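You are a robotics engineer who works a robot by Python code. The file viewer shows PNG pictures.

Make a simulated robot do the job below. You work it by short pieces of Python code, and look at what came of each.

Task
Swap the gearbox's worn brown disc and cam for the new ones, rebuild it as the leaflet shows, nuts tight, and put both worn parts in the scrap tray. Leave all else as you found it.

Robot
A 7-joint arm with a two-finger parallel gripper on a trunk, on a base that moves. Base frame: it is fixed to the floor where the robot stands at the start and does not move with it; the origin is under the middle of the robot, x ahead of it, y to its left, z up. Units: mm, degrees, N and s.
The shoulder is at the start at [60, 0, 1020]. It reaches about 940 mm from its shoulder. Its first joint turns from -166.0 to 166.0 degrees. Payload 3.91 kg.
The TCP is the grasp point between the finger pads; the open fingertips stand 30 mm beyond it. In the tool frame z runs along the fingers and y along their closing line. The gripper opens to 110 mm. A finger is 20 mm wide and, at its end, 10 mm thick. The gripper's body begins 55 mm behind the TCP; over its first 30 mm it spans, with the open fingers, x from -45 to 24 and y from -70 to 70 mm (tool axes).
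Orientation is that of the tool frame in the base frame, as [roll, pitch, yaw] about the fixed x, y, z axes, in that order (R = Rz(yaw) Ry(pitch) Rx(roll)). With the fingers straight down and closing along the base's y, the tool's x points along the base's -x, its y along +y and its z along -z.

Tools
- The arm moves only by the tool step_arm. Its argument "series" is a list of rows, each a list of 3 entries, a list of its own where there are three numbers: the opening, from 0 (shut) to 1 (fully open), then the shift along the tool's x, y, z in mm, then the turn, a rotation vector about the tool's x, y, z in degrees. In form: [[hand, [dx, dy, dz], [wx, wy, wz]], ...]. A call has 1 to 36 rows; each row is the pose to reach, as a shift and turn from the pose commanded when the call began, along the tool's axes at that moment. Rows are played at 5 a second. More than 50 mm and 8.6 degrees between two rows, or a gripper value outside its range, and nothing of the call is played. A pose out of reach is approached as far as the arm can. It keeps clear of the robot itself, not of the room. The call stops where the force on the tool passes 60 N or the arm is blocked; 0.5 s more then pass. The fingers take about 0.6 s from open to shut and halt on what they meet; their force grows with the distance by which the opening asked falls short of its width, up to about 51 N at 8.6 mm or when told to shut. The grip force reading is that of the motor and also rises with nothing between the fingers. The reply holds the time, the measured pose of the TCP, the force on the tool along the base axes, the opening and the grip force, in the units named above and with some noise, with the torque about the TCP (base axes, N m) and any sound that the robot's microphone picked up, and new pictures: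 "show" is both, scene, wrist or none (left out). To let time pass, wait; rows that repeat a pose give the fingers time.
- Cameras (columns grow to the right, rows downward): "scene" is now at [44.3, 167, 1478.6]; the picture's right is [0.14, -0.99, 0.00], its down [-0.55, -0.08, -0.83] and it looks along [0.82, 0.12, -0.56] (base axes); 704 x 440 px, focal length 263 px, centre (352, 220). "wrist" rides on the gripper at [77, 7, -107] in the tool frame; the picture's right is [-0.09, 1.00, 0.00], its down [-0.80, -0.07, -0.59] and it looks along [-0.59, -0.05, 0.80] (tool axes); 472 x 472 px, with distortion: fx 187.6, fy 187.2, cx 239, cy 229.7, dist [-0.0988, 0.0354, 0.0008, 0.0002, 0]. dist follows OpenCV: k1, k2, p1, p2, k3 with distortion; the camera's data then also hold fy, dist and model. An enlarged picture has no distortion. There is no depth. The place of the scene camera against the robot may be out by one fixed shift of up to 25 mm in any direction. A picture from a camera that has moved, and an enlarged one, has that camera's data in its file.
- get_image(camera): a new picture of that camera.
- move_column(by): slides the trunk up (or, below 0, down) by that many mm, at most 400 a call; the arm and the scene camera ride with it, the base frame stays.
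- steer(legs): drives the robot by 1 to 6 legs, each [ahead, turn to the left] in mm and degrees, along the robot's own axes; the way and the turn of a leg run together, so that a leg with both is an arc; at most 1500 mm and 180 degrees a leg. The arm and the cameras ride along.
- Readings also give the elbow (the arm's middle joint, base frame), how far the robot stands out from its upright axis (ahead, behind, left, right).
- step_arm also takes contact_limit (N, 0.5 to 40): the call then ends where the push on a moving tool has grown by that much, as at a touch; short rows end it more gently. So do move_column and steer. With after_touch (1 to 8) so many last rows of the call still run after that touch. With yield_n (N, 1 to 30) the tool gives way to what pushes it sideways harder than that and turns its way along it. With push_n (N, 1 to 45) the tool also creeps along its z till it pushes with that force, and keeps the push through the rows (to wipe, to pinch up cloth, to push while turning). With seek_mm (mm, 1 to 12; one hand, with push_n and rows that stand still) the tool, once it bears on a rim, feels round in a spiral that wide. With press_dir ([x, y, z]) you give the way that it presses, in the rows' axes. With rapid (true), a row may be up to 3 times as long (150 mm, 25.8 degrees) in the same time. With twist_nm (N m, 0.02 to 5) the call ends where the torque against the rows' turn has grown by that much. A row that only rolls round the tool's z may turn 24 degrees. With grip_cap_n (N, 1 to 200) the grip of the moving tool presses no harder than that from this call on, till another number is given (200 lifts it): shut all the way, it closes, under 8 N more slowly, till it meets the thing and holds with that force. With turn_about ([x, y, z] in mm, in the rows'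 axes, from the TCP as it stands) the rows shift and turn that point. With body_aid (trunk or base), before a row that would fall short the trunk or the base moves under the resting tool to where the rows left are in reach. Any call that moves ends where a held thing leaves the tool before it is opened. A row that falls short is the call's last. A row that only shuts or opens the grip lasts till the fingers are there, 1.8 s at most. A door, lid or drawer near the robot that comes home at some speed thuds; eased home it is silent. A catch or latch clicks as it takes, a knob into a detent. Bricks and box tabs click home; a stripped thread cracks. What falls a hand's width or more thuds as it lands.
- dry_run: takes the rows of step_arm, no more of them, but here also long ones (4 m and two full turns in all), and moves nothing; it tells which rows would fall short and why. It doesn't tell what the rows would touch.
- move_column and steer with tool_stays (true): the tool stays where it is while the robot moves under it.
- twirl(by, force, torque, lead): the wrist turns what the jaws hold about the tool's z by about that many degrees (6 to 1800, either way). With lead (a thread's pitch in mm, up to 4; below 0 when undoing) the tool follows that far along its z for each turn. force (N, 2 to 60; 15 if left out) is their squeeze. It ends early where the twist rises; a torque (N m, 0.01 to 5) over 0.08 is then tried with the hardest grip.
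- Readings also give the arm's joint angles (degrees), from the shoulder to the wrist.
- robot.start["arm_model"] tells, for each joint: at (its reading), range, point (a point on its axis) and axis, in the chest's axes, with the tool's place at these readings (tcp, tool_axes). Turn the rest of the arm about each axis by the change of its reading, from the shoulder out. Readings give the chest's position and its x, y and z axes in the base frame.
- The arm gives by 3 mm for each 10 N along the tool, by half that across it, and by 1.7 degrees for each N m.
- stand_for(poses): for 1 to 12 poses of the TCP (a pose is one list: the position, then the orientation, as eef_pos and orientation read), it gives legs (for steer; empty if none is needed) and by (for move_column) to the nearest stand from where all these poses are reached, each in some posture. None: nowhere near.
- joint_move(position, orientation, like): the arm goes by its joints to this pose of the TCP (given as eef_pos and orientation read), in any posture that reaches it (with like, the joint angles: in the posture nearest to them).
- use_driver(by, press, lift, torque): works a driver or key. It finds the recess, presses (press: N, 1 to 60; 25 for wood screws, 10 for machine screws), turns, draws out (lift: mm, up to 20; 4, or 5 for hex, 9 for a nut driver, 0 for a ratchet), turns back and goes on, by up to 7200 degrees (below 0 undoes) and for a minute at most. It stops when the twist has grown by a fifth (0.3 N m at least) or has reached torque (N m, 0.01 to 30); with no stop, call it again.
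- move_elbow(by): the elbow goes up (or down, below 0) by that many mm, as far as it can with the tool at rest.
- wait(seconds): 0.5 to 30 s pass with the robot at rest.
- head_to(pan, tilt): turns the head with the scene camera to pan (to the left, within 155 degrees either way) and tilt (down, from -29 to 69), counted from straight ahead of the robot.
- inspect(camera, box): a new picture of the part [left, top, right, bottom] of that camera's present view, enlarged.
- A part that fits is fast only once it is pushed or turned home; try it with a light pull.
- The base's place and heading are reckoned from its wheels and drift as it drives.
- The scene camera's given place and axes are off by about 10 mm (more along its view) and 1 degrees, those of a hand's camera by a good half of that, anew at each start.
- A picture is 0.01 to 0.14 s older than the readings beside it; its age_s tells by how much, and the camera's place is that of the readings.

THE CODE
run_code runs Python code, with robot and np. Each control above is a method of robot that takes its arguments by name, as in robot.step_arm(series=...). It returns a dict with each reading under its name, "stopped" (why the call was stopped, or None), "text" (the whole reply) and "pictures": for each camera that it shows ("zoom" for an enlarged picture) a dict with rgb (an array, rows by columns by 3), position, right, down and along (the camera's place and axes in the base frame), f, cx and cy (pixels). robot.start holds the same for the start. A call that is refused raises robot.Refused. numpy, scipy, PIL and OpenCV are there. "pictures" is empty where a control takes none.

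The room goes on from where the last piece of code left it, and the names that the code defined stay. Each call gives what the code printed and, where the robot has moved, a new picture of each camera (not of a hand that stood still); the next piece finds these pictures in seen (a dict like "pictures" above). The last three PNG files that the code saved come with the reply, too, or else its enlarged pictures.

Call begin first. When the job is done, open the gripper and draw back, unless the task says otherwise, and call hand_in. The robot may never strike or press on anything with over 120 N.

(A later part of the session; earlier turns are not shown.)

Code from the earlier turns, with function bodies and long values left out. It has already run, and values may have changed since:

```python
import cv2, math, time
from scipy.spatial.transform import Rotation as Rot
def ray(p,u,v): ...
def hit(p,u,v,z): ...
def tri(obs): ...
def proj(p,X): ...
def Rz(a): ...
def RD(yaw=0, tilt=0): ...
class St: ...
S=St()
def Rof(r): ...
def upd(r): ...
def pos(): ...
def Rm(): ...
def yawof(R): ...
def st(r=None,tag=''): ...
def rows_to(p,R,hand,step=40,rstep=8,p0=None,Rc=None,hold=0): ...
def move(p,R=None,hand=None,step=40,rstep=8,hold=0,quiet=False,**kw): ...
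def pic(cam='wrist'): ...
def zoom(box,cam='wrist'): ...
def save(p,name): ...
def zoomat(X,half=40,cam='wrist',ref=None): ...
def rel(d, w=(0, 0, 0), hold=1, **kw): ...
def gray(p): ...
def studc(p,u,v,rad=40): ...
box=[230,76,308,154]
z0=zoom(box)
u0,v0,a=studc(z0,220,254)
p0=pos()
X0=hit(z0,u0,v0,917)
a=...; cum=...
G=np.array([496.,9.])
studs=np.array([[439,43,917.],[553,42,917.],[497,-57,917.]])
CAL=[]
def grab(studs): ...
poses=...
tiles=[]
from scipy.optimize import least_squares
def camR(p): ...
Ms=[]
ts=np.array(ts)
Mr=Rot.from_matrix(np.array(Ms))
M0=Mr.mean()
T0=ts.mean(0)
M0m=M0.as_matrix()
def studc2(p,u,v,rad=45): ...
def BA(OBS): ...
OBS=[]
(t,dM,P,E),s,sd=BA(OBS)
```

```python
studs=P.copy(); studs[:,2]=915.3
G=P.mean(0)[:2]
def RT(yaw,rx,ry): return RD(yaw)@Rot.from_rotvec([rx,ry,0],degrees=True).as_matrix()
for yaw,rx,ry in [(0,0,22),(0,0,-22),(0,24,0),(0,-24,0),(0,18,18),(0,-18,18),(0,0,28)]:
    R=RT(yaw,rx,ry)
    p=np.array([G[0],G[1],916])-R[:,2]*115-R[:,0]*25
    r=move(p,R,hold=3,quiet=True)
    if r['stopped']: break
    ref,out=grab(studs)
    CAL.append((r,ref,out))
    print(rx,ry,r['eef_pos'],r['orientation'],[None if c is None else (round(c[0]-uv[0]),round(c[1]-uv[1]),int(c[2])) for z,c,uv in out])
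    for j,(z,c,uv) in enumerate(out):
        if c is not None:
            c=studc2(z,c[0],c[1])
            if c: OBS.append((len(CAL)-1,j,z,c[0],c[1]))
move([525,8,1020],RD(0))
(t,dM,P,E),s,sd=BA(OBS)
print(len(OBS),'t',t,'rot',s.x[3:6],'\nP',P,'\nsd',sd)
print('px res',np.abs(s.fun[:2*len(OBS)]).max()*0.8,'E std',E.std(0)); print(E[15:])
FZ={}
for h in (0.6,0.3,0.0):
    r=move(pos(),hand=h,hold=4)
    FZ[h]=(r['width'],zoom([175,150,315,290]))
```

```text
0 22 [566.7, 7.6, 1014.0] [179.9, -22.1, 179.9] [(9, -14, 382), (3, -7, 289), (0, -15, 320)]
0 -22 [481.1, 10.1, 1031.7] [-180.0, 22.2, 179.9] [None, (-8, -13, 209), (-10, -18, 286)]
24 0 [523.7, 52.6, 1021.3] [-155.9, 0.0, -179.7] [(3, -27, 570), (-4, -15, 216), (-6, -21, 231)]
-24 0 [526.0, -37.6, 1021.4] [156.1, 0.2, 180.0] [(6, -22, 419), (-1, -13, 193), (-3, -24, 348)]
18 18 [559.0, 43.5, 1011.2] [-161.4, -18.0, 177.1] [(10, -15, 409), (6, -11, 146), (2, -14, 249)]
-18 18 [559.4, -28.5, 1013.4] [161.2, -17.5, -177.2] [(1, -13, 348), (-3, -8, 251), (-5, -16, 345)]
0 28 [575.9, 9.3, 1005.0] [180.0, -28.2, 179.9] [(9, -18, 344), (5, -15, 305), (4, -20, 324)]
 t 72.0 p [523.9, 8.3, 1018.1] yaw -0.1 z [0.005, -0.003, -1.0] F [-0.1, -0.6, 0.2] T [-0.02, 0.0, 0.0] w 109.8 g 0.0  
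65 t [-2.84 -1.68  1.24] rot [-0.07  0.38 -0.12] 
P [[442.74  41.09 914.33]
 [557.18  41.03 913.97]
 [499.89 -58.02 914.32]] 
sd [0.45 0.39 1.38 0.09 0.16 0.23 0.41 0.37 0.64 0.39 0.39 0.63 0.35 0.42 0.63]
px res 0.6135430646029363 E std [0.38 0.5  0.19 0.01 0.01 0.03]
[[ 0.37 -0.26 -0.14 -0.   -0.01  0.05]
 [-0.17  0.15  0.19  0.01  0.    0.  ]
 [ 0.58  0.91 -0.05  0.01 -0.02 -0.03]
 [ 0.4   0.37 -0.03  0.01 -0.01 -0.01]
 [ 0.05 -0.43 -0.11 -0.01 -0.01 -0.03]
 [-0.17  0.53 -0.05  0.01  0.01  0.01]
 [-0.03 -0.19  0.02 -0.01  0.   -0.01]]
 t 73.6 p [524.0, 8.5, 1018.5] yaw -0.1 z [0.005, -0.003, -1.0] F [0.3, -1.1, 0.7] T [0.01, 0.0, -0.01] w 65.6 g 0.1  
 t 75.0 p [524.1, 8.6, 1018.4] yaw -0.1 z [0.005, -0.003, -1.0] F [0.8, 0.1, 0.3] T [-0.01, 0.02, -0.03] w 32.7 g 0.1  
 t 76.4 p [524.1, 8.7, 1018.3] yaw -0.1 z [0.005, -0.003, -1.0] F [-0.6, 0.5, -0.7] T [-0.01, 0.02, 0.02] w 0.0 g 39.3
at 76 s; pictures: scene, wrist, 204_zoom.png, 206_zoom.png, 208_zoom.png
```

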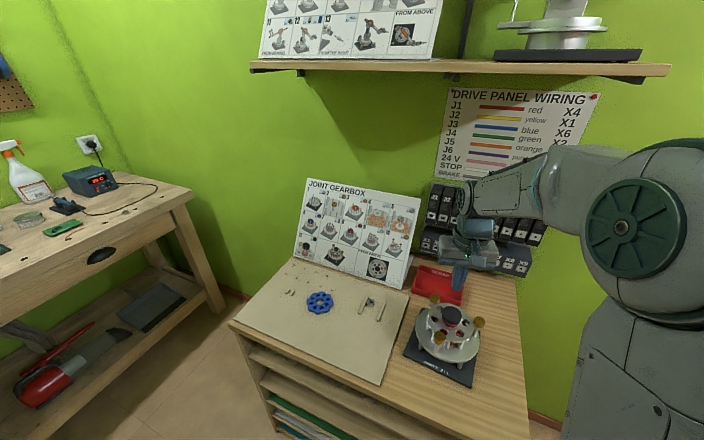

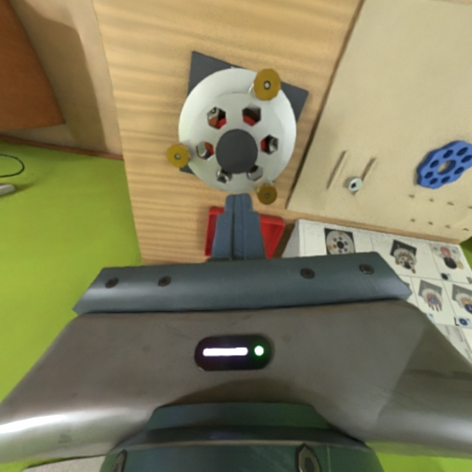

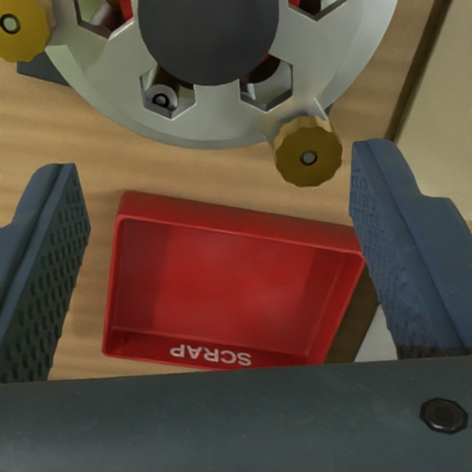

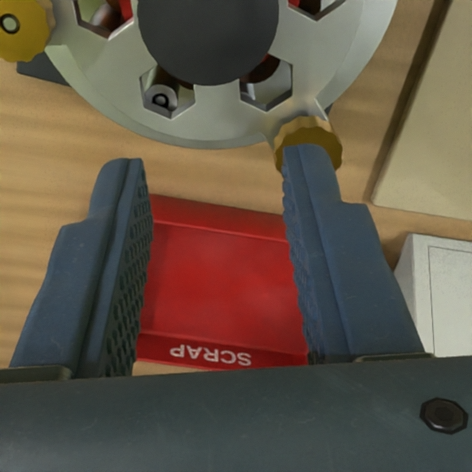

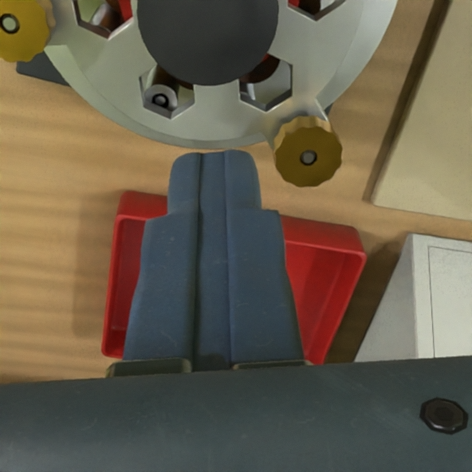

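```python
TC=T0+t; MC=M0m@dM
print(TC,MC)
def tray_(z,u,v):
    d=MC@np.array([(u-z['cx'])/z['f'],(v-z['cy'])/z['f'],1.]); return d/np.linalg.norm(d)
def thit(z,u,v,ax,val):
    d=tray_(z,u,v); return TC+d*(val-TC[ax])/d[ax]
for h,pts in {0.6:[(75,163),(353,142)],0.3:[(142,158),(284,147)],0.0:[(213,152)]}.items():
    w,z=FZ[h]
    print(w,[thit(z,u,v,2,30) for u,v in pts])
w,z=FZ[0.6]
print([thit(z,u,v,2,30) for u,v in [(90,232),(349,212)]])
w,z=FZ[0.0]
print('x=10 plane',[thit(z,u,v,0,10) for u,v in [(202,154),(225,152),(196,358),(231,358),(168,213),(261,208),(145,222),(278,211),(125,358),(302,358)]])
r=move(pos(),hand=1.0,hold=3)
```

```text
[  74.64    5.61 -106.76] [[-0.08 -0.8  -0.59]
 [ 1.   -0.07 -0.05]
 [-0.   -0.6   0.8 ]]
65.6 [array([  9.08, -33.87,  30.  ]), array([ 8.92, 33.99, 30.  ])]
32.7 [array([  9.02, -17.26,  30.  ]), array([ 9.01, 17.4 , 30.  ])]
0.0 [array([ 9.15,  0.17, 30.  ])]
[array([-11.14, -34.31,  30.  ]), array([-10.76,  33.95,  30.  ])]
x=10 plane [array([10.  , -2.4 , 27.61]), array([10.  ,  3.12, 27.72]), array([ 10.  ,  -2.37, -41.06]), array([ 10.  ,   2.85, -41.52]), array([10.  , -9.06,  1.43]), array([10.  , 10.  ,  0.71]), array([ 10.  , -13.58,  -1.43]), array([10.  , 13.31, -0.93]), array([ 10.  , -13.19, -40.12]), array([ 10.  ,  13.25, -42.43])]
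 t 78.0 p [524.6, 8.7, 1020.6] yaw -0.1 z [0.005, -0.003, -1.0] F [1.0, 0.1, 0.2] T [0.0, 0.02, -0.01] w 109.9 g 0.0
at 78 s; pictures: scene, wrist
```

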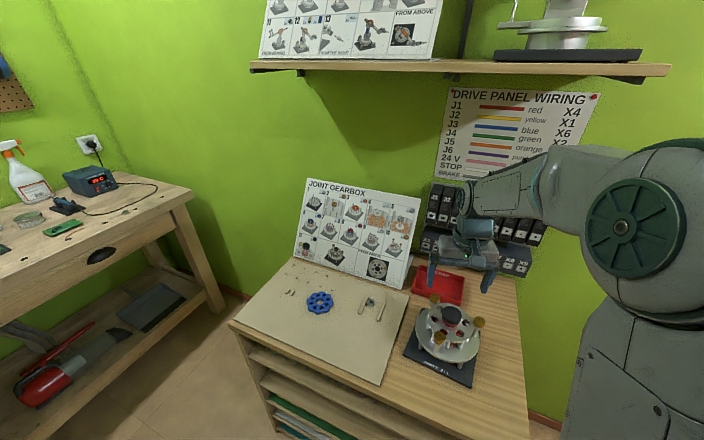

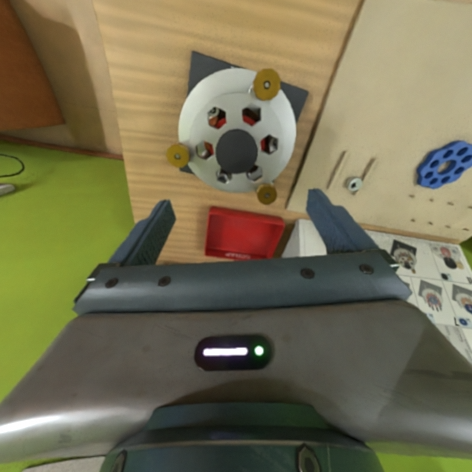

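```python
TC=np.array([74.8,5.55,-105.7]); STUD=P.copy(); STUD[:,2]=913.1
def setcam(p,pe,R):
    q=dict(p); Rc=R@MC
    q.update(position=pe+R@TC,right=Rc[:,0],down=Rc[:,1],along=Rc[:,2],pe=np.array(pe),R=R)
    return q
def fix(p,r=None):
    r=r or S.last; R=Rof(r)
    pe=0.5*(np.array(r['eef_pos'])+np.array(p['position'])-R@T0)
    return setcam(p,pe,R)
def wpic(): return fix(pic('wrist'))
def wzoom(X,half=39,ref=None):
    ref=ref or wpic()
    z=zoomat(X,half,ref=ref)
    return setcam(z,ref['pe'],ref['R'])
def overlay(p,curves,name=None,scale=2):
    im=cv2.resize(np.ascontiguousarray(p['rgb']).astype(np.uint8),None,fx=scale,fy=scale,interpolation=cv2.INTER_CUBIC)
    for c in curves:
        col=(255,0,255)
        if isinstance(c,tuple): c,col=c
        uv=(proj(p,c)+0.5)*scale-0.5
        if len(uv)==1: cv2.drawMarker(im,tuple(int(round(a)) for a in uv[0]),col,cv2.MARKER_CROSS,10,1)
        else: cv2.polylines(im,[np.round(uv*16).astype(np.int32)],False,col,1,cv2.LINE_AA,4)
    if name: save(im,name)
    return im
def circ(c,r,z,n=72):
    a=np.linspace(0,2*np.pi,n+1); return np.c_[c[0]+r*np.cos(a),c[1]+r*np.sin(a),np.full(n+1,z)]
def rectify(p,c,z,half,ppm=6,grid=None):
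    # top view: image up = +x, image left = +y
    n=int(2*half*ppm); g=(np.arange(n)-(n-1)/2)/ppm
    X=np.stack([c[0]-g[:,None]+0*g[None,:],c[1]-g[None,:]+0*g[:,None],np.full((n,n),z)],-1).reshape(-1,3)
    uv=proj(p,X).reshape(n,n,2).astype(np.float32)
    im=cv2.remap(np.ascontiguousarray(p['rgb']).astype(np.uint8),uv[...,0],uv[...,1],cv2.INTER_CUBIC)
    if grid:
        for k in np.arange(-int(half//grid),int(half//grid)+1):
            q=int(round((n-1)/2+k*grid*ppm))
            if 0<=q<n:
                col=np.array([255,0,255]) if k==0 else np.array([0,255,255])
                im[q,::3]=col; im[::3,q]=col
    return im
G=STUD.mean(0)[:2]
move([500,130,1040],RD(-90))
r=move([500,130,960],RT(-90,0,-45),hold=3)
D0=wpic(); Dz=wzoom([*G,875],70,D0); Dz2=wzoom([*G,905],39,D0); Dz3=wzoom(STUD[0]-[0,0,20],39,D0)
```

```text
t 80.9 p [499.0, 129.6, 1039.5] yaw -89.7 z [-0.005, -0.002, -1.0] F [0.5, -0.5, -0.4] T [-0.02, 0.0, 0.01] w 109.9 g 0.1  
 t 82.8 p [498.5, 129.3, 961.0] yaw -90.0 z [0.002, -0.707, -0.707] F [-0.1, 0.3, -1.4] T [-0.01, 0.01, 0.04] w 109.9 g 0.0
at 83 s; pictures: scene, wrist, 215_zoom.png, 216_zoom.png, 217_zoom.png
```

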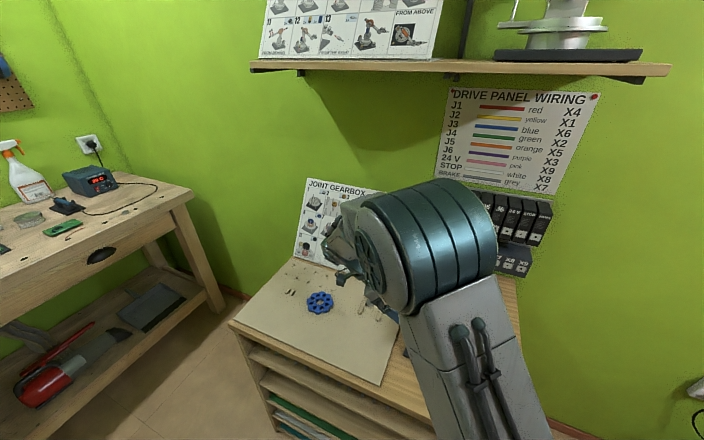

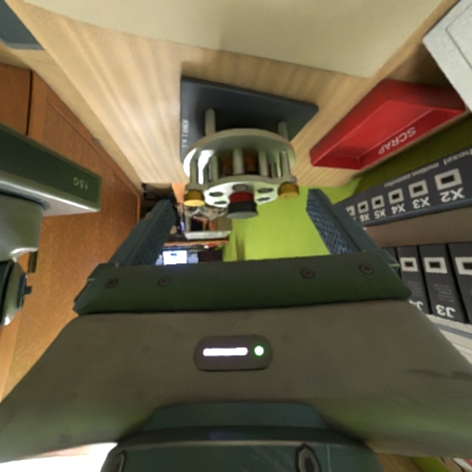

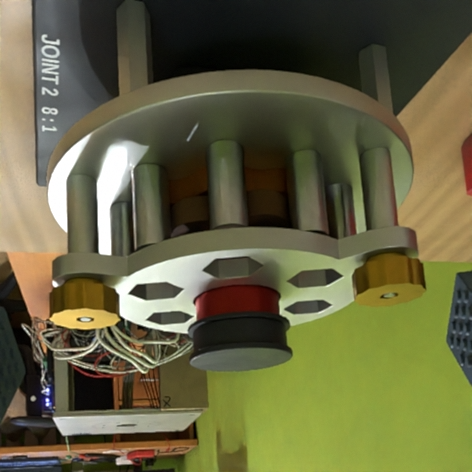

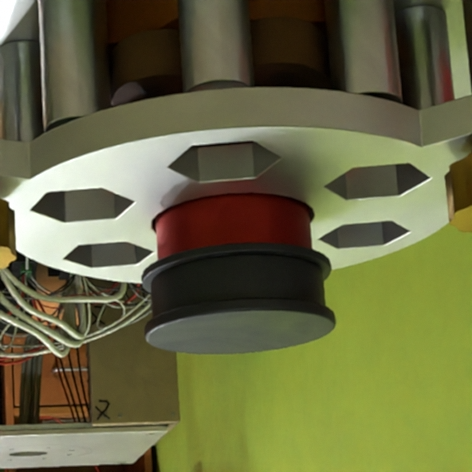

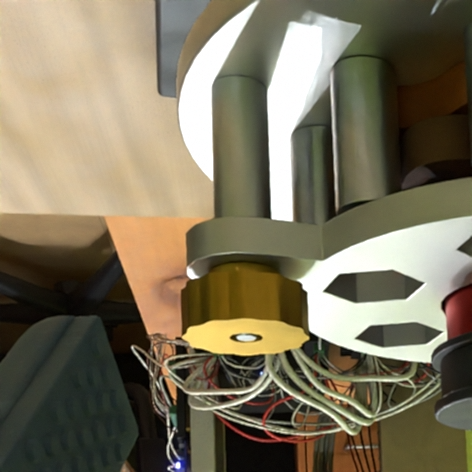

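```python
def reloc(obs,prior=0.5):
    # obs: (p,u,v,X) with one common hand pose; returns shift of hand position
    A=np.eye(3)/prior**2*0.01;b=np.zeros(3)
    for p,u,v,X in obs:
        o,d=ray(p,u,v);M=np.eye(3)-np.outer(d,d);A+=M;b+=M@(np.array(X)-o)
    return np.linalg.solve(A,b)
def shift(p,d): return setcam(p,p['pe']+d,p['R'])
d=reloc([(Dz,86,319,STUD[0]),(Dz,390,295,STUD[1]),(Dz3,246,338,STUD[0])]); print(d)
Dz,Dz2,Dz3=[shift(p,d) for p in (Dz,Dz2,Dz3)]
def rz(p,u,v,c):
    # closest approach of ray to vertical axis c: radius and height (for silhouette points)
    o,d=ray(p,u,v); s=((np.array(c[:2])-o[:2])@d[:2])/(d[:2]@d[:2]); X=o+s*d
    return round(float(np.linalg.norm(X[:2]-c[:2])),2),round(float(X[2]),2)
def cyl(p,u,v,c,r):
    o,d=ray(p,u,v); a=d[:2]@d[:2]; e=o[:2]-c[:2]; b=e@d[:2]; cc=e@e-r*r
    s=(-b-np.sqrt(max(0,b*b-a*cc)))/a; return round(float((o+s*d)[2]),2)
print('knob top',rz(Dz2,146,338,G),rz(Dz2,335,322,G),'lower flange',rz(Dz2,142,277,G),rz(Dz2,331,265,G),'waist',rz(Dz2,151,305,G),rz(Dz2,325,292,G),'red',rz(Dz2,157,235,G),rz(Dz2,310,222,G),'hole',rz(Dz2,152,222,G),rz(Dz2,315,212,G))
print('knob z',[cyl(Dz2,238,v,G,19.5) for v in (243,250,305,311)])
print('nutA',rz(Dz3,182,335,STUD[0]),rz(Dz3,309,337,STUD[0]),rz(Dz3,182,290,STUD[0]),[cyl(Dz3,245,v,STUD[0],13) for v in (262,320)],'post',rz(Dz3,213,150,STUD[0]),rz(Dz3,269,150,STUD[0]),cyl(Dz3,240,75,STUD[0],6))
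print('cover',[cyl(Dz2,235,v,G,55) for v in (87,119)],'plate',rz(Dz,48,190,G),rz(Dz,413,170,G),[cyl(Dz,228,v,G,79) for v in (70,90)])
```

```text
[ 0.53  1.3  -0.53]
knob top (21.77, 926.05) (21.68, 925.41) lower flange (21.91, 911.63) (21.82, 911.99) waist (20.21, 918.33) (19.96, 918.17) red (17.9, 901.66) (17.81, 901.21) hole (18.89, 898.49) (19.14, 898.96)
knob z [910.66, 912.21, 924.29, 925.6]
nutA (12.96, 912.89) (12.87, 913.19) (12.78, 903.21) [901.53, 913.55] post (5.85, 871.71) (5.87, 871.17) 857.41
cover [891.76, 898.01] plate (77.52, 855.2) (77.33, 858.76) [850.53, 857.41]
at 83 s; pictures: none, as the robot has not moved
```

```python
move([500,130,1040],RD(-90))
r=move([560,8,1010],RD(0),hold=3)
def locstuds(ref=None,which=(0,1,2),verbose=True):
    ref=ref or wpic(); obs=[]
    for j in which:
        z=wzoom(STUD[j],39,ref); u,v=proj(z,STUD[j])[0]
        c=studc(z,u,v,45)
        if c: c=studc2(z,c[0],c[1])
        if c: obs.append((z,c[0],c[1],STUD[j]))
    d=reloc(obs)
    if verbose: print('loc',len(obs),d,[ (proj(shift(z,d),X)[0]-[u,v]).round(1).tolist() for z,u,v,X in obs])
    return shift(ref,d)
E0=locstuds(); Ez=wzoom([*G,898],85,E0)
save(rectify(Ez,G,898,85,5,10),'top.png')
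r=move([600,215,920],RD(0),hold=3)
F0=wpic(); Fz=wzoom([585,205,815],70,F0); Fz2=wzoom([590,208,820],39,F0)
```

```text
t 84.6 p [500.8, 130.6, 1039.3] yaw -90.0 z [0.0, 0.007, -1.0] F [0.0, -0.2, -0.6] T [0.04, -0.04, 0.0] w 109.9 g 0.1  
 t 87.8 p [561.3, 6.0, 1009.3] yaw 0.1 z [-0.005, -0.0, -1.0] F [0.2, 0.2, -0.9] T [0.0, 0.02, -0.02] w 109.9 g 0.0  
loc 3 [ 0.35 -0.29  0.28] [[-0.9, -0.1], [0.6, 0.1], [0.0, 0.0]]
 t 89.9 p [601.7, 218.7, 919.9] yaw -0.0 z [0.003, -0.003, -1.0] F [-0.2, 1.0, -0.1] T [0.0, -0.02, -0.01] w 109.9 g 0.1
at 90 s; pictures: scene, wrist, top.png
```

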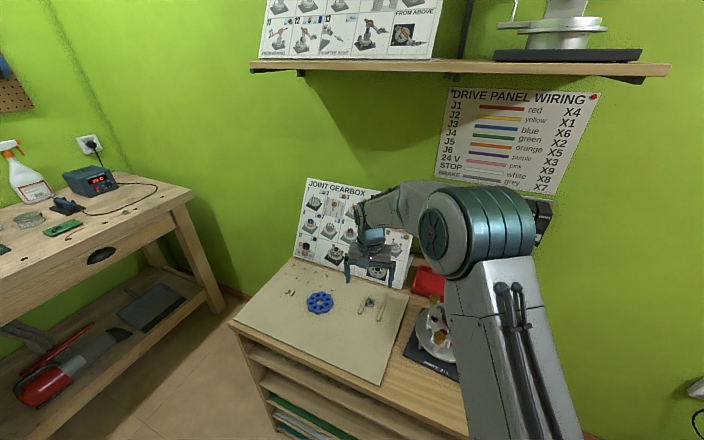

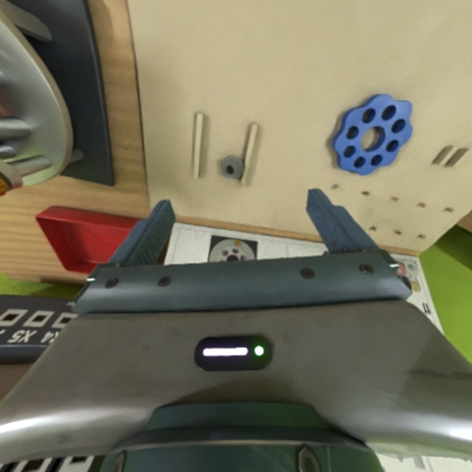

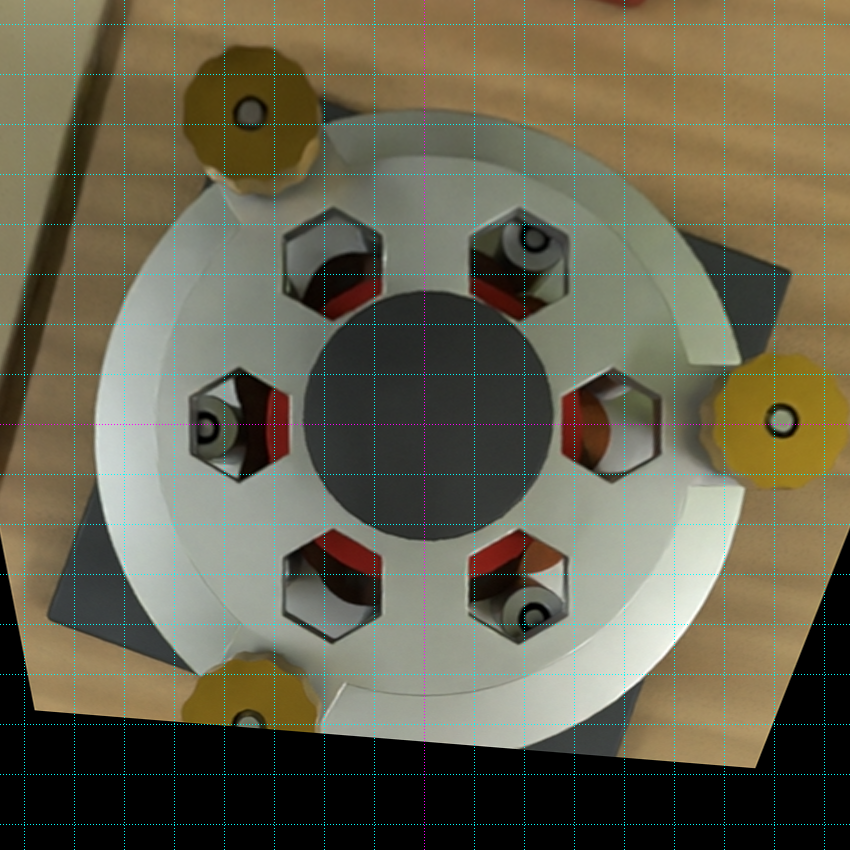

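```python
save(np.hstack([Fz['rgb'],Fz2['rgb']]),'cam.png')
r=move([665,208,900],RD(0),hold=3)
H0=wpic(); Hz=wzoom([590,208,820],39,H0)
save(Hz,'cam2.png')
```

```text
t 91.0 p [665.0, 207.0, 899.4] yaw -0.0 z [0.003, -0.003, -1.0] F [-0.6, 0.5, -1.0] T [-0.03, 0.02, 0.01] w 109.9 g 0.1
at 91 s; pictures: scene, wrist, cam.png, cam2.png
```

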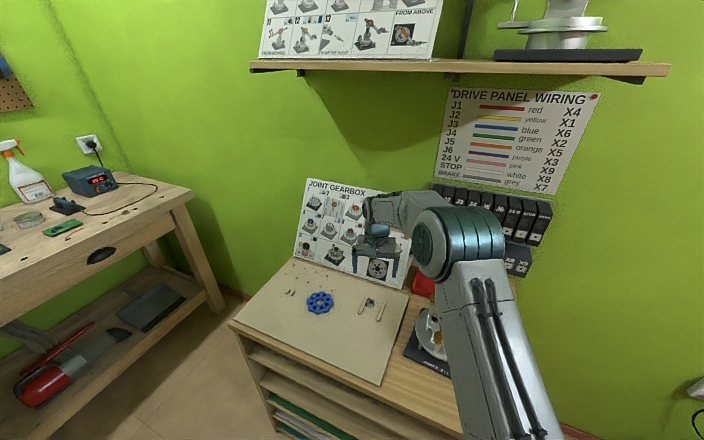

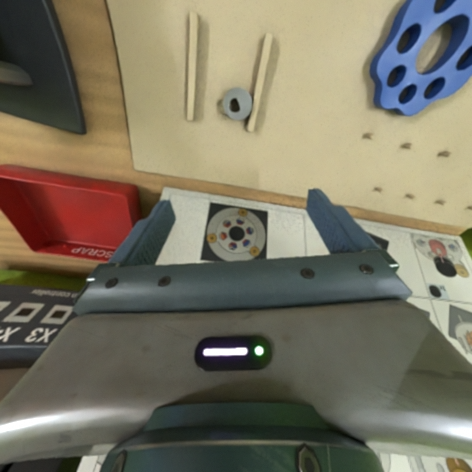

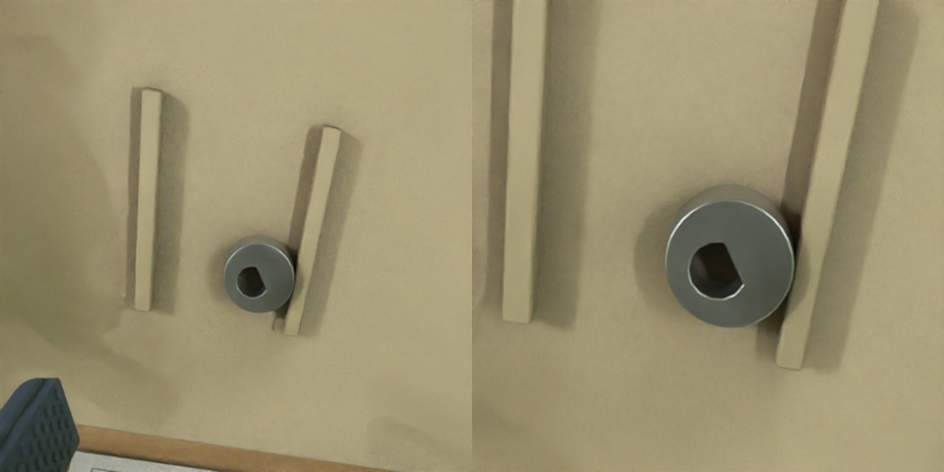

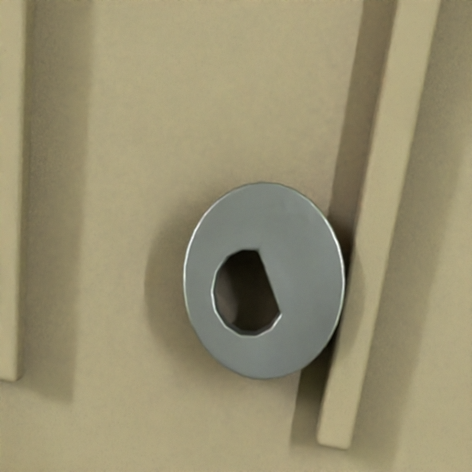

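```python
move([600,208,1000],RD(0))
X,e=tri([(Fz2,258,264),(Hz,264,280)]); print('cam',X,e)
print('rail corner',tri([(Fz2,305,367),(Hz,317,444)]))
print('hole corner',tri([(Fz2,251,242),(Hz,258,249)]),tri([(Fz2,272,286),(Hz,282,315)]))
print('mat corner',tri([(F0,150,212),(H0,134,169)]))
print('leaflet corner',tri([(F0,174,222),(H0,164,187)]))
CAMX=X
save(np.hstack([rectify(Hz,X,X[2],16,14,5),rectify(Fz2,X,X[2],16,14,5)]),'camtop.png')
r=move([G[0],G[1],985],RD(0),hand=0.58,hold=3)
ref=locstuds(); print(ref['pe'])
```

```text
t 92.3 p [601.7, 207.2, 1001.4] yaw 0.0 z [-0.0, 0.007, -1.0] F [-0.2, 0.0, 0.5] T [-0.01, -0.01, -0.02] w 109.9 g 0.0  
cam [595.14 211.46 818.21] [0.08, 0.08]
rail corner (array([618.55, 218.54, 814.11]), [0.25, 0.25])
hole corner (array([591.27, 210.69, 817.08]), [0.11, 0.11]) (array([599.79, 213.78, 817.79]), [0.01, 0.01])
mat corner (array([641.93,  98.81, 818.1 ]), [1.06, 1.06])
leaflet corner (array([671.15, 117.65, 801.81]), [0.2, 0.2])
 t 94.1 p [495.9, 4.1, 986.4] yaw -0.4 z [-0.005, -0.002, -1.0] F [0.5, -0.3, 0.8] T [0.01, 0.01, -0.02] w 64.2 g 0.1  
loc 3 [ 0.59  0.19 -0.15] [[-0.6, -0.4], [-0.2, 1.0], [0.9, -0.7]]
[497.17   4.93 986.1 ]
at 94 s; pictures: scene, wrist, camtop.png
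```

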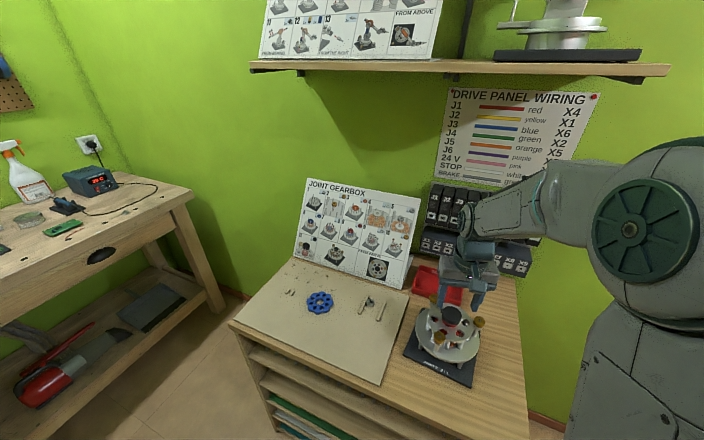

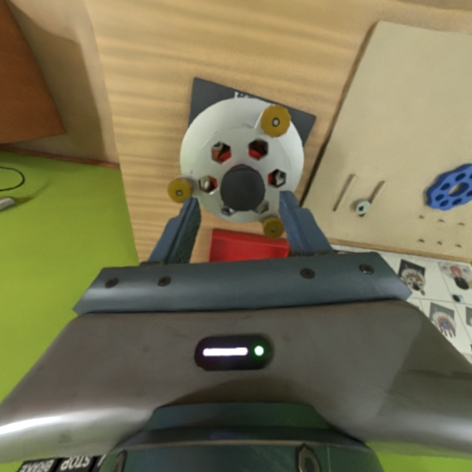

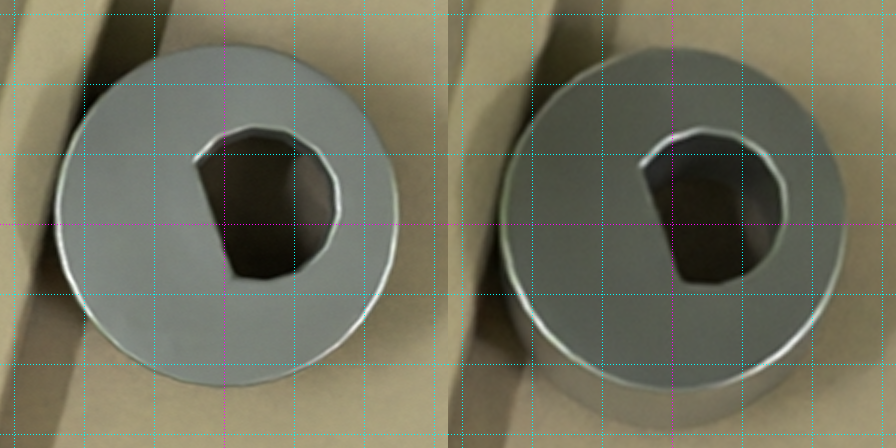

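```python
r=move([G[0]+8,G[1],995],RD(0),hand=0.9,hold=3)
p0=locstuds(verbose=False)['pe']; cum=np.zeros(3)
for ax in (1,0):
  for s in [0.3]*7+[-0.3]*7:
    d=np.zeros(3); d[ax]=s; cum+=d
    r=rel(d,hold=2); pe=locstuds(verbose=False)['pe']
    print(cum,'vis',pe-p0,'read',pos()-p0,r['orientation'],r['joint angles'])
```

```text
t 95.0 p [509.8, 10.5, 993.9] yaw 0.1 z [0.0, -0.002, -1.0] F [-0.7, 0.1, -0.4] T [-0.02, -0.03, 0.05] w 99.3 g 0.1  
[0.  0.3 0. ] vis [-0.1  -0.1   0.12] read [-0.39 -0.45  0.29] [-179.9, 0.0, -179.9] [2.5, 16.5, 4.5, 109.7, -1.7, 53.8, 2.8]
[0.  0.6 0. ] vis [-0.22  0.99  0.11] read [-0.39  0.45  0.49] [-179.9, 0.0, -179.9] [2.4, 16.5, 4.6, 109.7, -1.7, 53.8, 2.9]
[0.  0.9 0. ] vis [-0.31  2.1   0.01] read [-1.29  0.65 -0.11] [-179.9, 0.0, -179.9] [2.3, 16.5, 4.6, 109.7, -1.7, 53.8, 3.1]
[0.  1.2 0. ] vis [-0.3   2.13  0.86] read [-0.59  2.05  0.39] [-179.9, 0.0, -179.9] [2.3, 16.4, 4.6, 109.6, -1.7, 53.9, 3.1]
[0.  1.5 0. ] vis [-0.15  2.19 -0.38] read [-0.29  1.85 -0.91] [-179.9, 0.0, -179.9] [2.2, 16.5, 4.6, 109.7, -1.7, 53.7, 3.1]
[0.  1.8 0. ] vis [-1.1   2.1  -0.32] read [-2.19  1.45 -1.51] [-179.9, 0.0, -179.9] [2.3, 16.4, 4.6, 109.9, -1.7, 53.7, 3.1]
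[0.  2.1 0. ] vis [-1.11  2.17  0.66] read [-2.39  1.35  0.19] [-179.9, 0.0, -179.9] [2.2, 16.3, 4.6, 109.8, -1.7, 53.8, 3.1]
[0.  1.8 0. ] vis [-1.12  2.17  0.63] read [-2.39  1.35  0.19] [-179.9, 0.0, -179.9] [2.2, 16.3, 4.6, 109.8, -1.7, 53.8, 3.1]
[0.  1.5 0. ] vis [-1.14  2.18  0.65] read [-2.39  1.35  0.19] [-179.9, 0.0, -179.9] [2.2, 16.3, 4.6, 109.8, -1.7, 53.8, 3.1]
[0.  1.2 0. ] vis [-1.13  2.18  0.65] read [-2.39  1.35  0.19] [-179.9, 0.0, -179.9] [2.2, 16.3, 4.6, 109.8, -1.7, 53.8, 3.1]
[0.  0.9 0. ] vis [-0.94  1.28  0.53] read [-1.29  1.35  0.09] [-179.9, 0.0, -179.9] [2.3, 16.3, 4.6, 109.8, -1.7, 53.8, 3.0]
[0.  0.6 0. ] vis [-0.9   1.24  0.48] read [-1.29  1.35  0.09] [-179.9, 0.0, -179.9] [2.3, 16.3, 4.6, 109.8, -1.7, 53.8, 3.0]
[0.  0.3 0. ] vis [-0.91  1.26  0.49] read [-1.29  1.35  0.09] [-179.9, 0.0, -179.9] [2.3, 16.3, 4.6, 109.8, -1.7, 53.8, 3.0]
[ 0. -0.  0.] vis [-0.91  1.26  0.48] read [-1.29  1.35  0.09] [-179.9, 0.0, -179.9] [2.3, 16.3, 4.6, 109.8, -1.7, 53.8, 3.0]
[ 0.3 -0.   0. ] vis [-0.92  1.27  0.5 ] read [-1.29  1.35  0.09] [-179.9, 0.0, -179.9] [2.3, 16.3, 4.6, 109.8, -1.7, 53.8, 3.0]
[ 0.6 -0.   0. ] vis [-0.92  1.26  0.47] read [-1.29  1.35  0.09] [-179.9, 0.0, -179.9] [2.3, 16.3, 4.6, 109.8, -1.7, 53.8, 3.0]
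[ 0.9 -0.   0. ] vis [0.16 0.43 1.49] read [-1.29  1.55  1.19] [-179.9, 0.0, -179.9] [2.4, 16.4, 4.5, 109.5, -1.7, 54.0, 2.8]
[ 1.2 -0.   0. ] vis [0.27 0.46 1.45] read [-1.19  1.65  1.19] [-179.9, 0.0, -179.9] [2.4, 16.4, 4.5, 109.5, -1.7, 54.0, 2.8]
[ 1.5 -0.   0. ] vis [0.28 0.43 1.43] read [-1.19  1.55  1.19] [-179.9, 0.0, -179.9] [2.4, 16.4, 4.5, 109.5, -1.7, 54.0, 2.8]
[ 1.8 -0.   0. ] vis [1.27 0.7  1.39] read [0.31 0.55 1.79] [-179.9, 0.0, -179.9] [2.4, 16.6, 4.5, 109.3, -1.7, 54.1, 2.9]
[ 2.1 -0.   0. ] vis [1.28 0.66 1.4 ] read [0.31 0.45 1.79] [-179.9, 0.0, -179.9] [2.4, 16.6, 4.5, 109.3, -1.7, 54.1, 2.9]
[ 1.8 -0.   0. ] vis [1.28 0.68 1.38] read [0.31 0.55 1.79] [-179.9, 0.0, -179.9] [2.4, 16.6, 4.5, 109.3, -1.7, 54.1, 2.9]
[ 1.5 -0.   0. ] vis [0.45 0.58 1.16] read [-0.39  0.05  1.19] [-179.9, 0.0, -179.9] [2.4, 16.4, 4.5, 109.5, -1.7, 54.0, 2.9]
[ 1.2 -0.   0. ] vis [0.39 0.59 1.24] read [-0.49  0.15  1.19] [-179.9, 0.0, -179.9] [2.4, 16.4, 4.5, 109.5, -1.7, 54.0, 2.9]
[ 0.9 -0.   0. ] vis [0.4  0.59 1.22] read [-0.49  0.15  1.19] [-179.9, 0.0, -179.9] [2.4, 16.4, 4.5, 109.5, -1.7, 54.0, 2.9]
[ 0.6 -0.   0. ] vis [-0.11  0.57  0.52] read [-0.69 -0.45  1.69] [-179.9, 0.1, -179.9] [2.4, 16.4, 4.5, 109.6, -1.7, 53.9, 2.9]
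[ 0.3 -0.   0. ] vis [-0.77  0.64  0.61] read [-1.39  0.05  0.59] [-179.9, 0.0, -179.9] [2.4, 16.3, 4.5, 109.8, -1.7, 53.8, 2.9]
[-0. -0.  0.] vis [-0.89  0.64  0.6 ] read [-1.39  0.05  0.59] [-179.9, 0.0, -179.9] [2.4, 16.3, 4.5, 109.8, -1.7, 53.8, 2.9]
at 115 s; pictures: scene, wrist, 384_zoom.png, 385_zoom.png, 386_zoom.png
```

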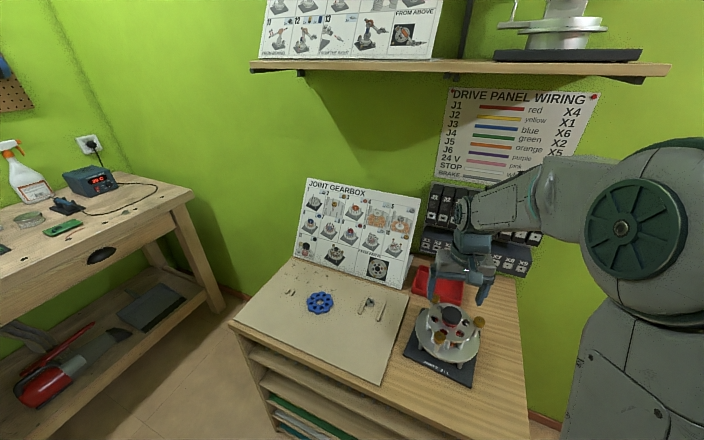

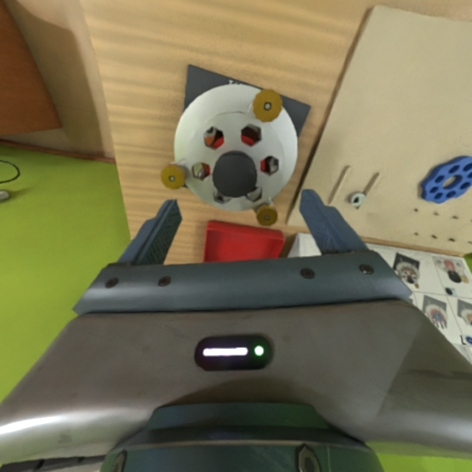

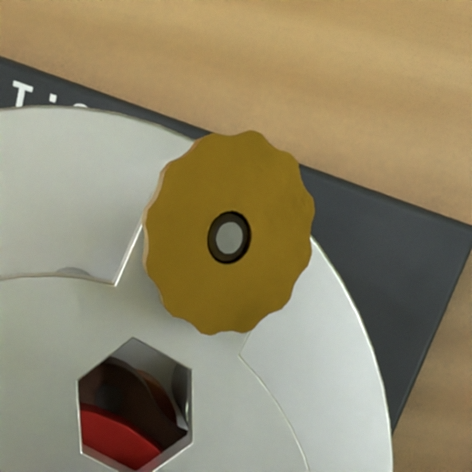

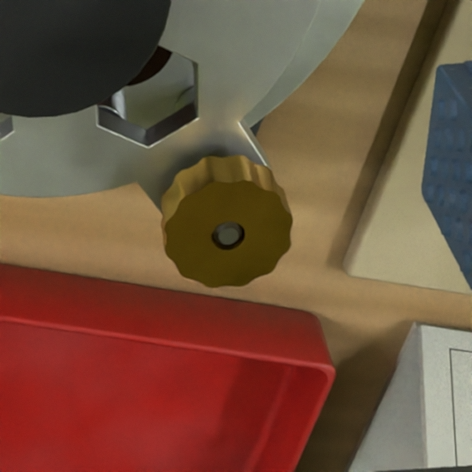

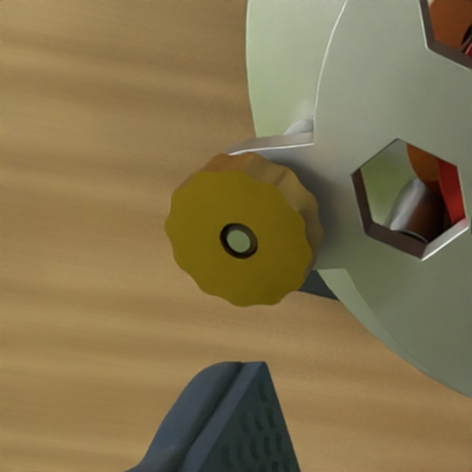

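```python
def servo(p,R,loc=None,tol=0.4,tolz=1.0,n=8,verbose=True):
    loc=loc or (lambda: locstuds(verbose=False))
    p=np.array(p,float)
    for i in range(n):
        ref=loc(); e=p-ref['pe']
        w=Rot.from_matrix(R@Rm().T).as_rotvec(degrees=True)
        if np.linalg.norm(e[:2])<tol and abs(e[2])<tolz and np.linalg.norm(w)<0.35: break
        if i==n-1: break
        g=1.0 if np.linalg.norm(e)>1.5 else 0.7
        r=rel(e*g,w*0.8 if np.linalg.norm(w)>0.15 else (0,0,0),hold=2)
        if r['stopped']: st(r); break
    if verbose: print('servo',i,'pe',ref['pe'],'err',e,'rot',w)
    return ref
def grip(hand,cap=None,hold=5):
    S.hand=hand; kw={} if cap is None else dict(grip_cap_n=cap)
    r=upd(robot.step_arm(series=[[hand,[0,0,0],[0,0,0]]]*hold,**kw)); st(r,'grip'); return r
def vert(dz,step=4,hold=2,quiet=False,**kw):
    n=max(1,int(np.ceil(abs(dz)/step))); d=Rm().T@np.array([0,0,dz])
    rows=[[S.hand,(d*i/n).tolist(),[0,0,0]] for i in range(1,n+1)]
    r=upd(robot.step_arm(series=rows+[rows[-1]]*hold,**kw))
    if not quiet or r['stopped']: st(r,'vert')
    return r
move([*G,965],RD(0),hand=0.55,hold=2)
ref=servo([*G,965],RD(0),lambda: locstuds(which=(0,2),verbose=False))
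r=vert(-27,contact_limit=6)
ref=locstuds(which=(0,2)); print(ref['pe'])
r=grip(0,25,8)
print(r['text'])
ref=locstuds(which=(0,2)); print(ref['pe']); KN_pe=ref['pe']; KN_R=ref['R']
z=wzoom([*G,915],45,ref); z=zoomat([*G,915],25,'scene')
```

```text
t 115.6 p [498.8, 6.8, 965.7] yaw 0.1 z [0.002, -0.002, -1.0] F [0.4, 0.5, -0.1] T [0.01, 0.02, 0.0] w 60.3 g 0.0  
servo 0 pe [499.76   7.88 965.23] err [ 0.18  0.15 -0.23] rot [ 0.1  0.1 -0.1]
vert t 117.6 p [500.5, 8.6, 937.3] yaw 0.1 z [0.0, -0.002, -1.0] F [-0.4, 0.4, -0.4] T [0.0, -0.03, 0.01] w 60.3 g 0.1  
loc 2 [ 0.21 -0.14  0.56] [[-0.1, -0.6], [0.1, 0.5]]
[501.11   8.94 936.91]
grip t 120.2 p [500.5, 8.6, 937.4] yaw 0.1 z [0.0, -0.002, -1.0] F [0.8, 0.1, 0.4] T [0.02, 0.03, -0.02] w 43.2 g 23.8  
clock: 120.2
eef_pos: [500.5, 8.6, 937.4]
orientation: [-179.9, 0.0, -179.9]
ft_force: [0.8, 0.1, 0.4]
mean force: [-0.1, -0.13, 0.45]
ft_torque: [0.02, 0.03, -0.02]
width: 43.2
grasp_force: 23.8
joint angles: [2.3, 20.2, 4.1, 115.0, -2.2, 44.7, 3.0]
elbow: [225.2, -3.4, 1365.2]
joints allow a turn about the tool's z of: [230.0, -230.0]
trunk travel left (down, up): [-465.0, 145.0]
robot x, y, heading: [4.0, 2.0, 0.0]
stands out: [548.0, 250.0, 258.0, 258.0]
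chest position: [0.0, 0.3, 1020.0]
chest axes: [[1.0, 0.0, 0.0], [0.0, 1.0, 0.0], [0.0, 0.0, 1.0]]
head pan, tilt: [8.0, 33.8]
loc 2 [ 0.18 -0.13  0.5 ] [[-0.1, -0.5], [0.1, 0.4]]
[501.08   8.9  936.95]
at 120 s; pictures: scene, wrist, 399_zoom.png, 400_zoom.png, 402_zoom.png
```

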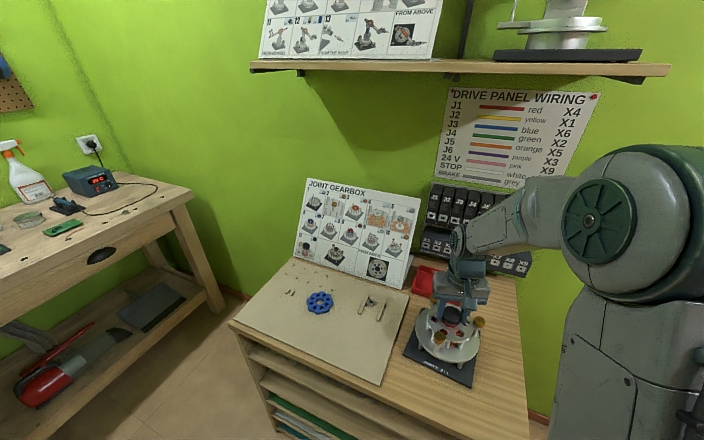

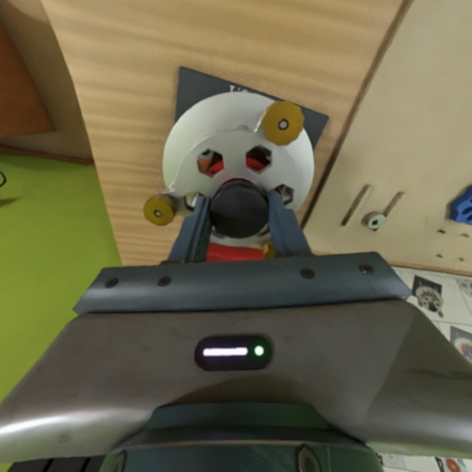

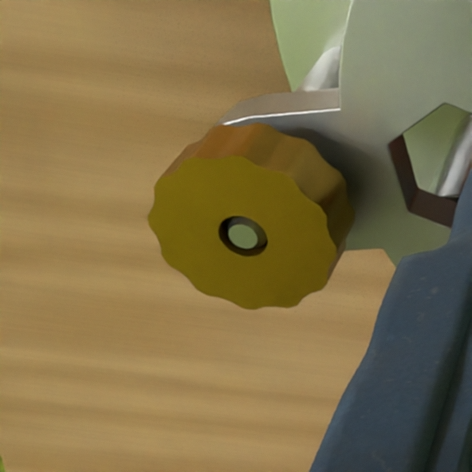

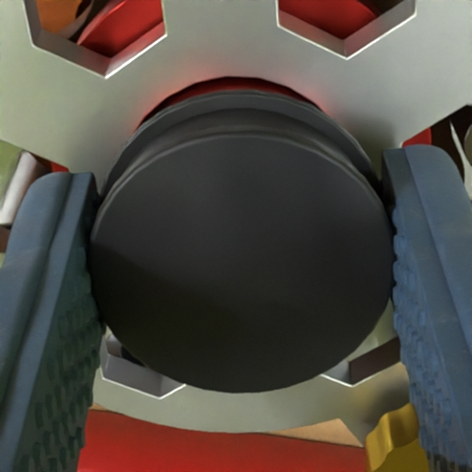

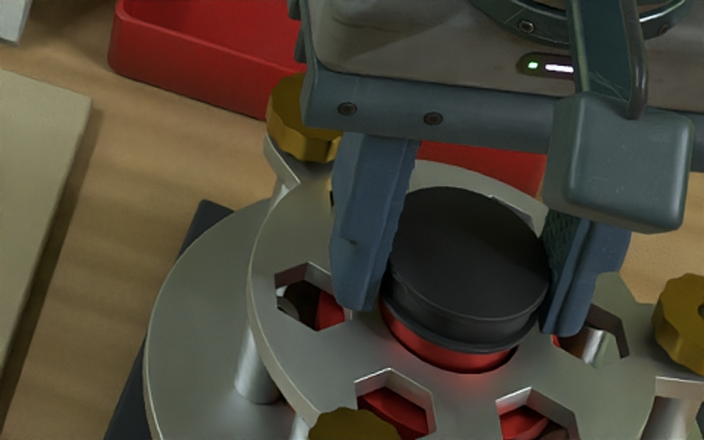

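```python
KNz=wzoom([*G,915],45,ref)
for i in range(3):
    r=vert(5,step=1,contact_limit=12)
    if r['stopped']: break
if not r['stopped']: r=vert(25,contact_limit=12)
ref=wpic(); z=wzoom([*G,915],45,ref); z=zoomat([*G,925],25,'scene')
```

```text
vert t 121.8 p [500.4, 7.8, 942.8] yaw 0.1 z [0.0, -0.002, -1.0] F [0.5, 0.3, -0.4] T [-0.01, -0.03, 0.02] w 43.2 g 24.4  
vert t 123.4 p [500.8, 8.4, 947.4] yaw 0.1 z [0.0, -0.002, -1.0] F [0.2, -0.6, -0.2] T [-0.02, 0.02, -0.01] w 43.2 g 24.6  
vert t 125.0 p [498.6, 8.0, 953.0] yaw 0.1 z [0.0, -0.002, -1.0] F [0.4, 0.2, -1.6] T [-0.03, 0.02, -0.03] w 43.2 g 24.4  
vert t 127.0 p [500.0, 8.0, 978.3] yaw 0.1 z [0.0, -0.002, -1.0] F [-0.3, -0.2, -0.6] T [-0.01, -0.01, 0.0] w 43.2 g 24.2
at 127 s; pictures: scene, wrist, 404_zoom.png, 410_zoom.png, 412_zoom.png
```

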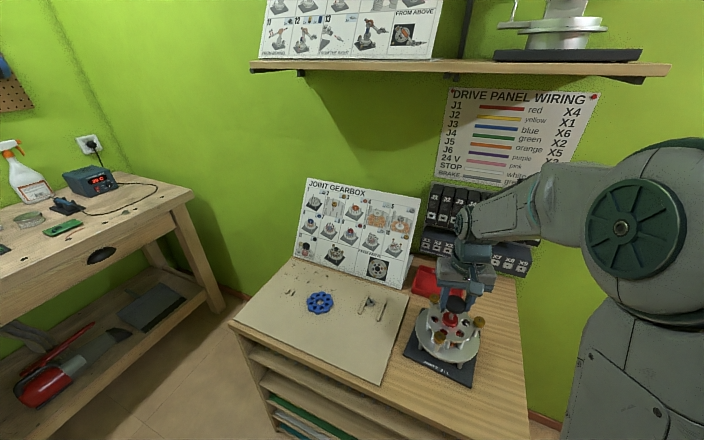

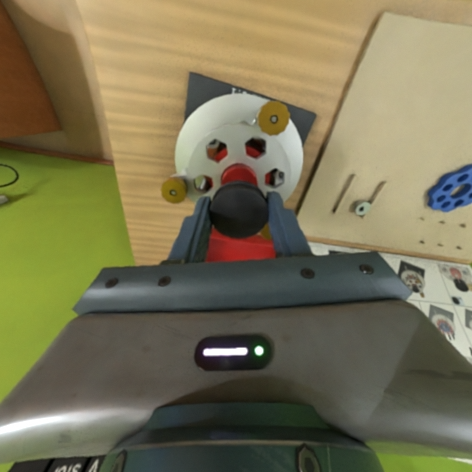

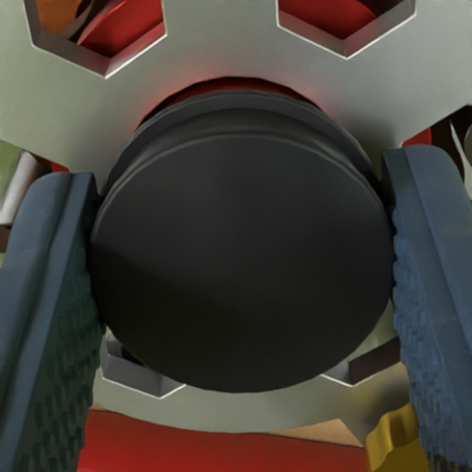

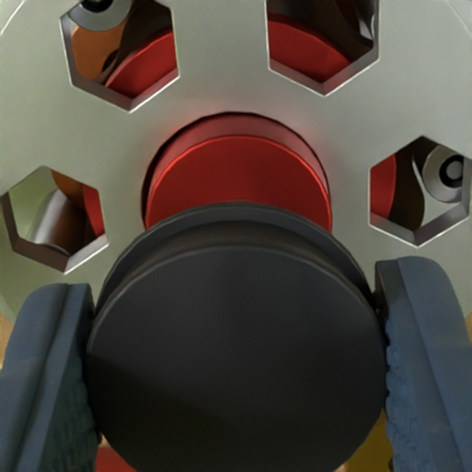

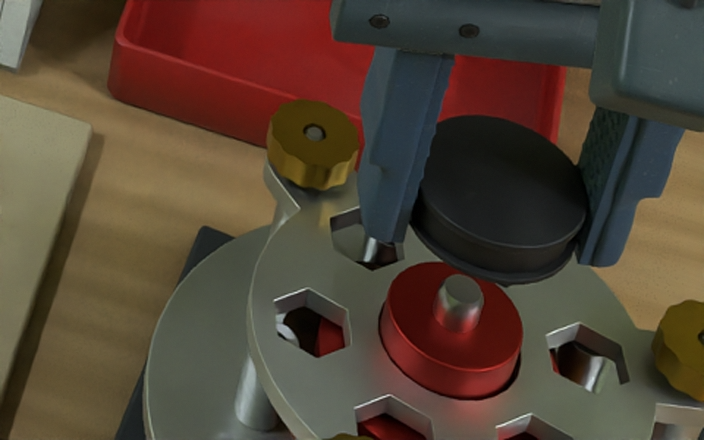

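```python
r=move([440,-140,980],RD(0),hold=1)
r=move([440,-140,850],RD(0),hold=2)
r=vert(-25,step=1,contact_limit=4)
print(r['text'])
```

```text
t 128.4 p [441.3, -138.4, 977.5] yaw 0.1 z [0.0, -0.003, -1.0] F [-1.6, 0.4, 0.4] T [0.0, 0.0, 0.0] w 43.2 g 25.0  
 t 129.7 p [437.0, -138.4, 852.0] yaw 0.1 z [0.005, 0.005, -1.0] F [-0.2, 0.0, -0.4] T [0.0, 0.0, -0.01] w 43.2 g 24.6  
vert t 135.0 p [439.0, -141.2, 830.7] yaw 0.1 z [0.005, 0.005, -1.0] F [1.0, 1.0, 0.9] T [0.03, 0.0, 0.0] w 43.2 g 24.4 STOP:stopped in row 24: the force on the tool changed by as much as was asked; the commanded pose now lies on the row's line, as far along as the tool got 
clock: 135.0
eef_pos: [439.0, -141.2, 830.7]
orientation: [179.7, 0.3, -179.9]
ft_force: [1.0, 1.0, 0.9]
ft_torque: [0.03, 0.0, 0.0]
width: 43.2
grasp_force: 24.4
joint angles: [19.4, 29.1, -1.4, 125.1, 2.4, 25.7, -22.9]
elbow: [263.4, -71.6, 1333.0]
joints allow a turn about the tool's z of: [250.0, -210.0]
trunk travel left (down, up): [-465.0, 145.0]
robot x, y, heading: [4.0, 2.0, 0.0]
stands out: [495.0, 250.0, 258.0, 258.0]
chest position: [0.0, 0.3, 1020.0]
chest axes: [[1.0, 0.0001, 0.0], [-0.0001, 1.0, -0.0001], [0.0, 0.0001, 1.0]]
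head pan, tilt: [8.0, 33.8]
stopped in row 24: the force on the tool changed by as much as was asked; the commanded pose now lies on the row's line, as far along as the tool got
at 135 s; pictures: scene, wrist
```

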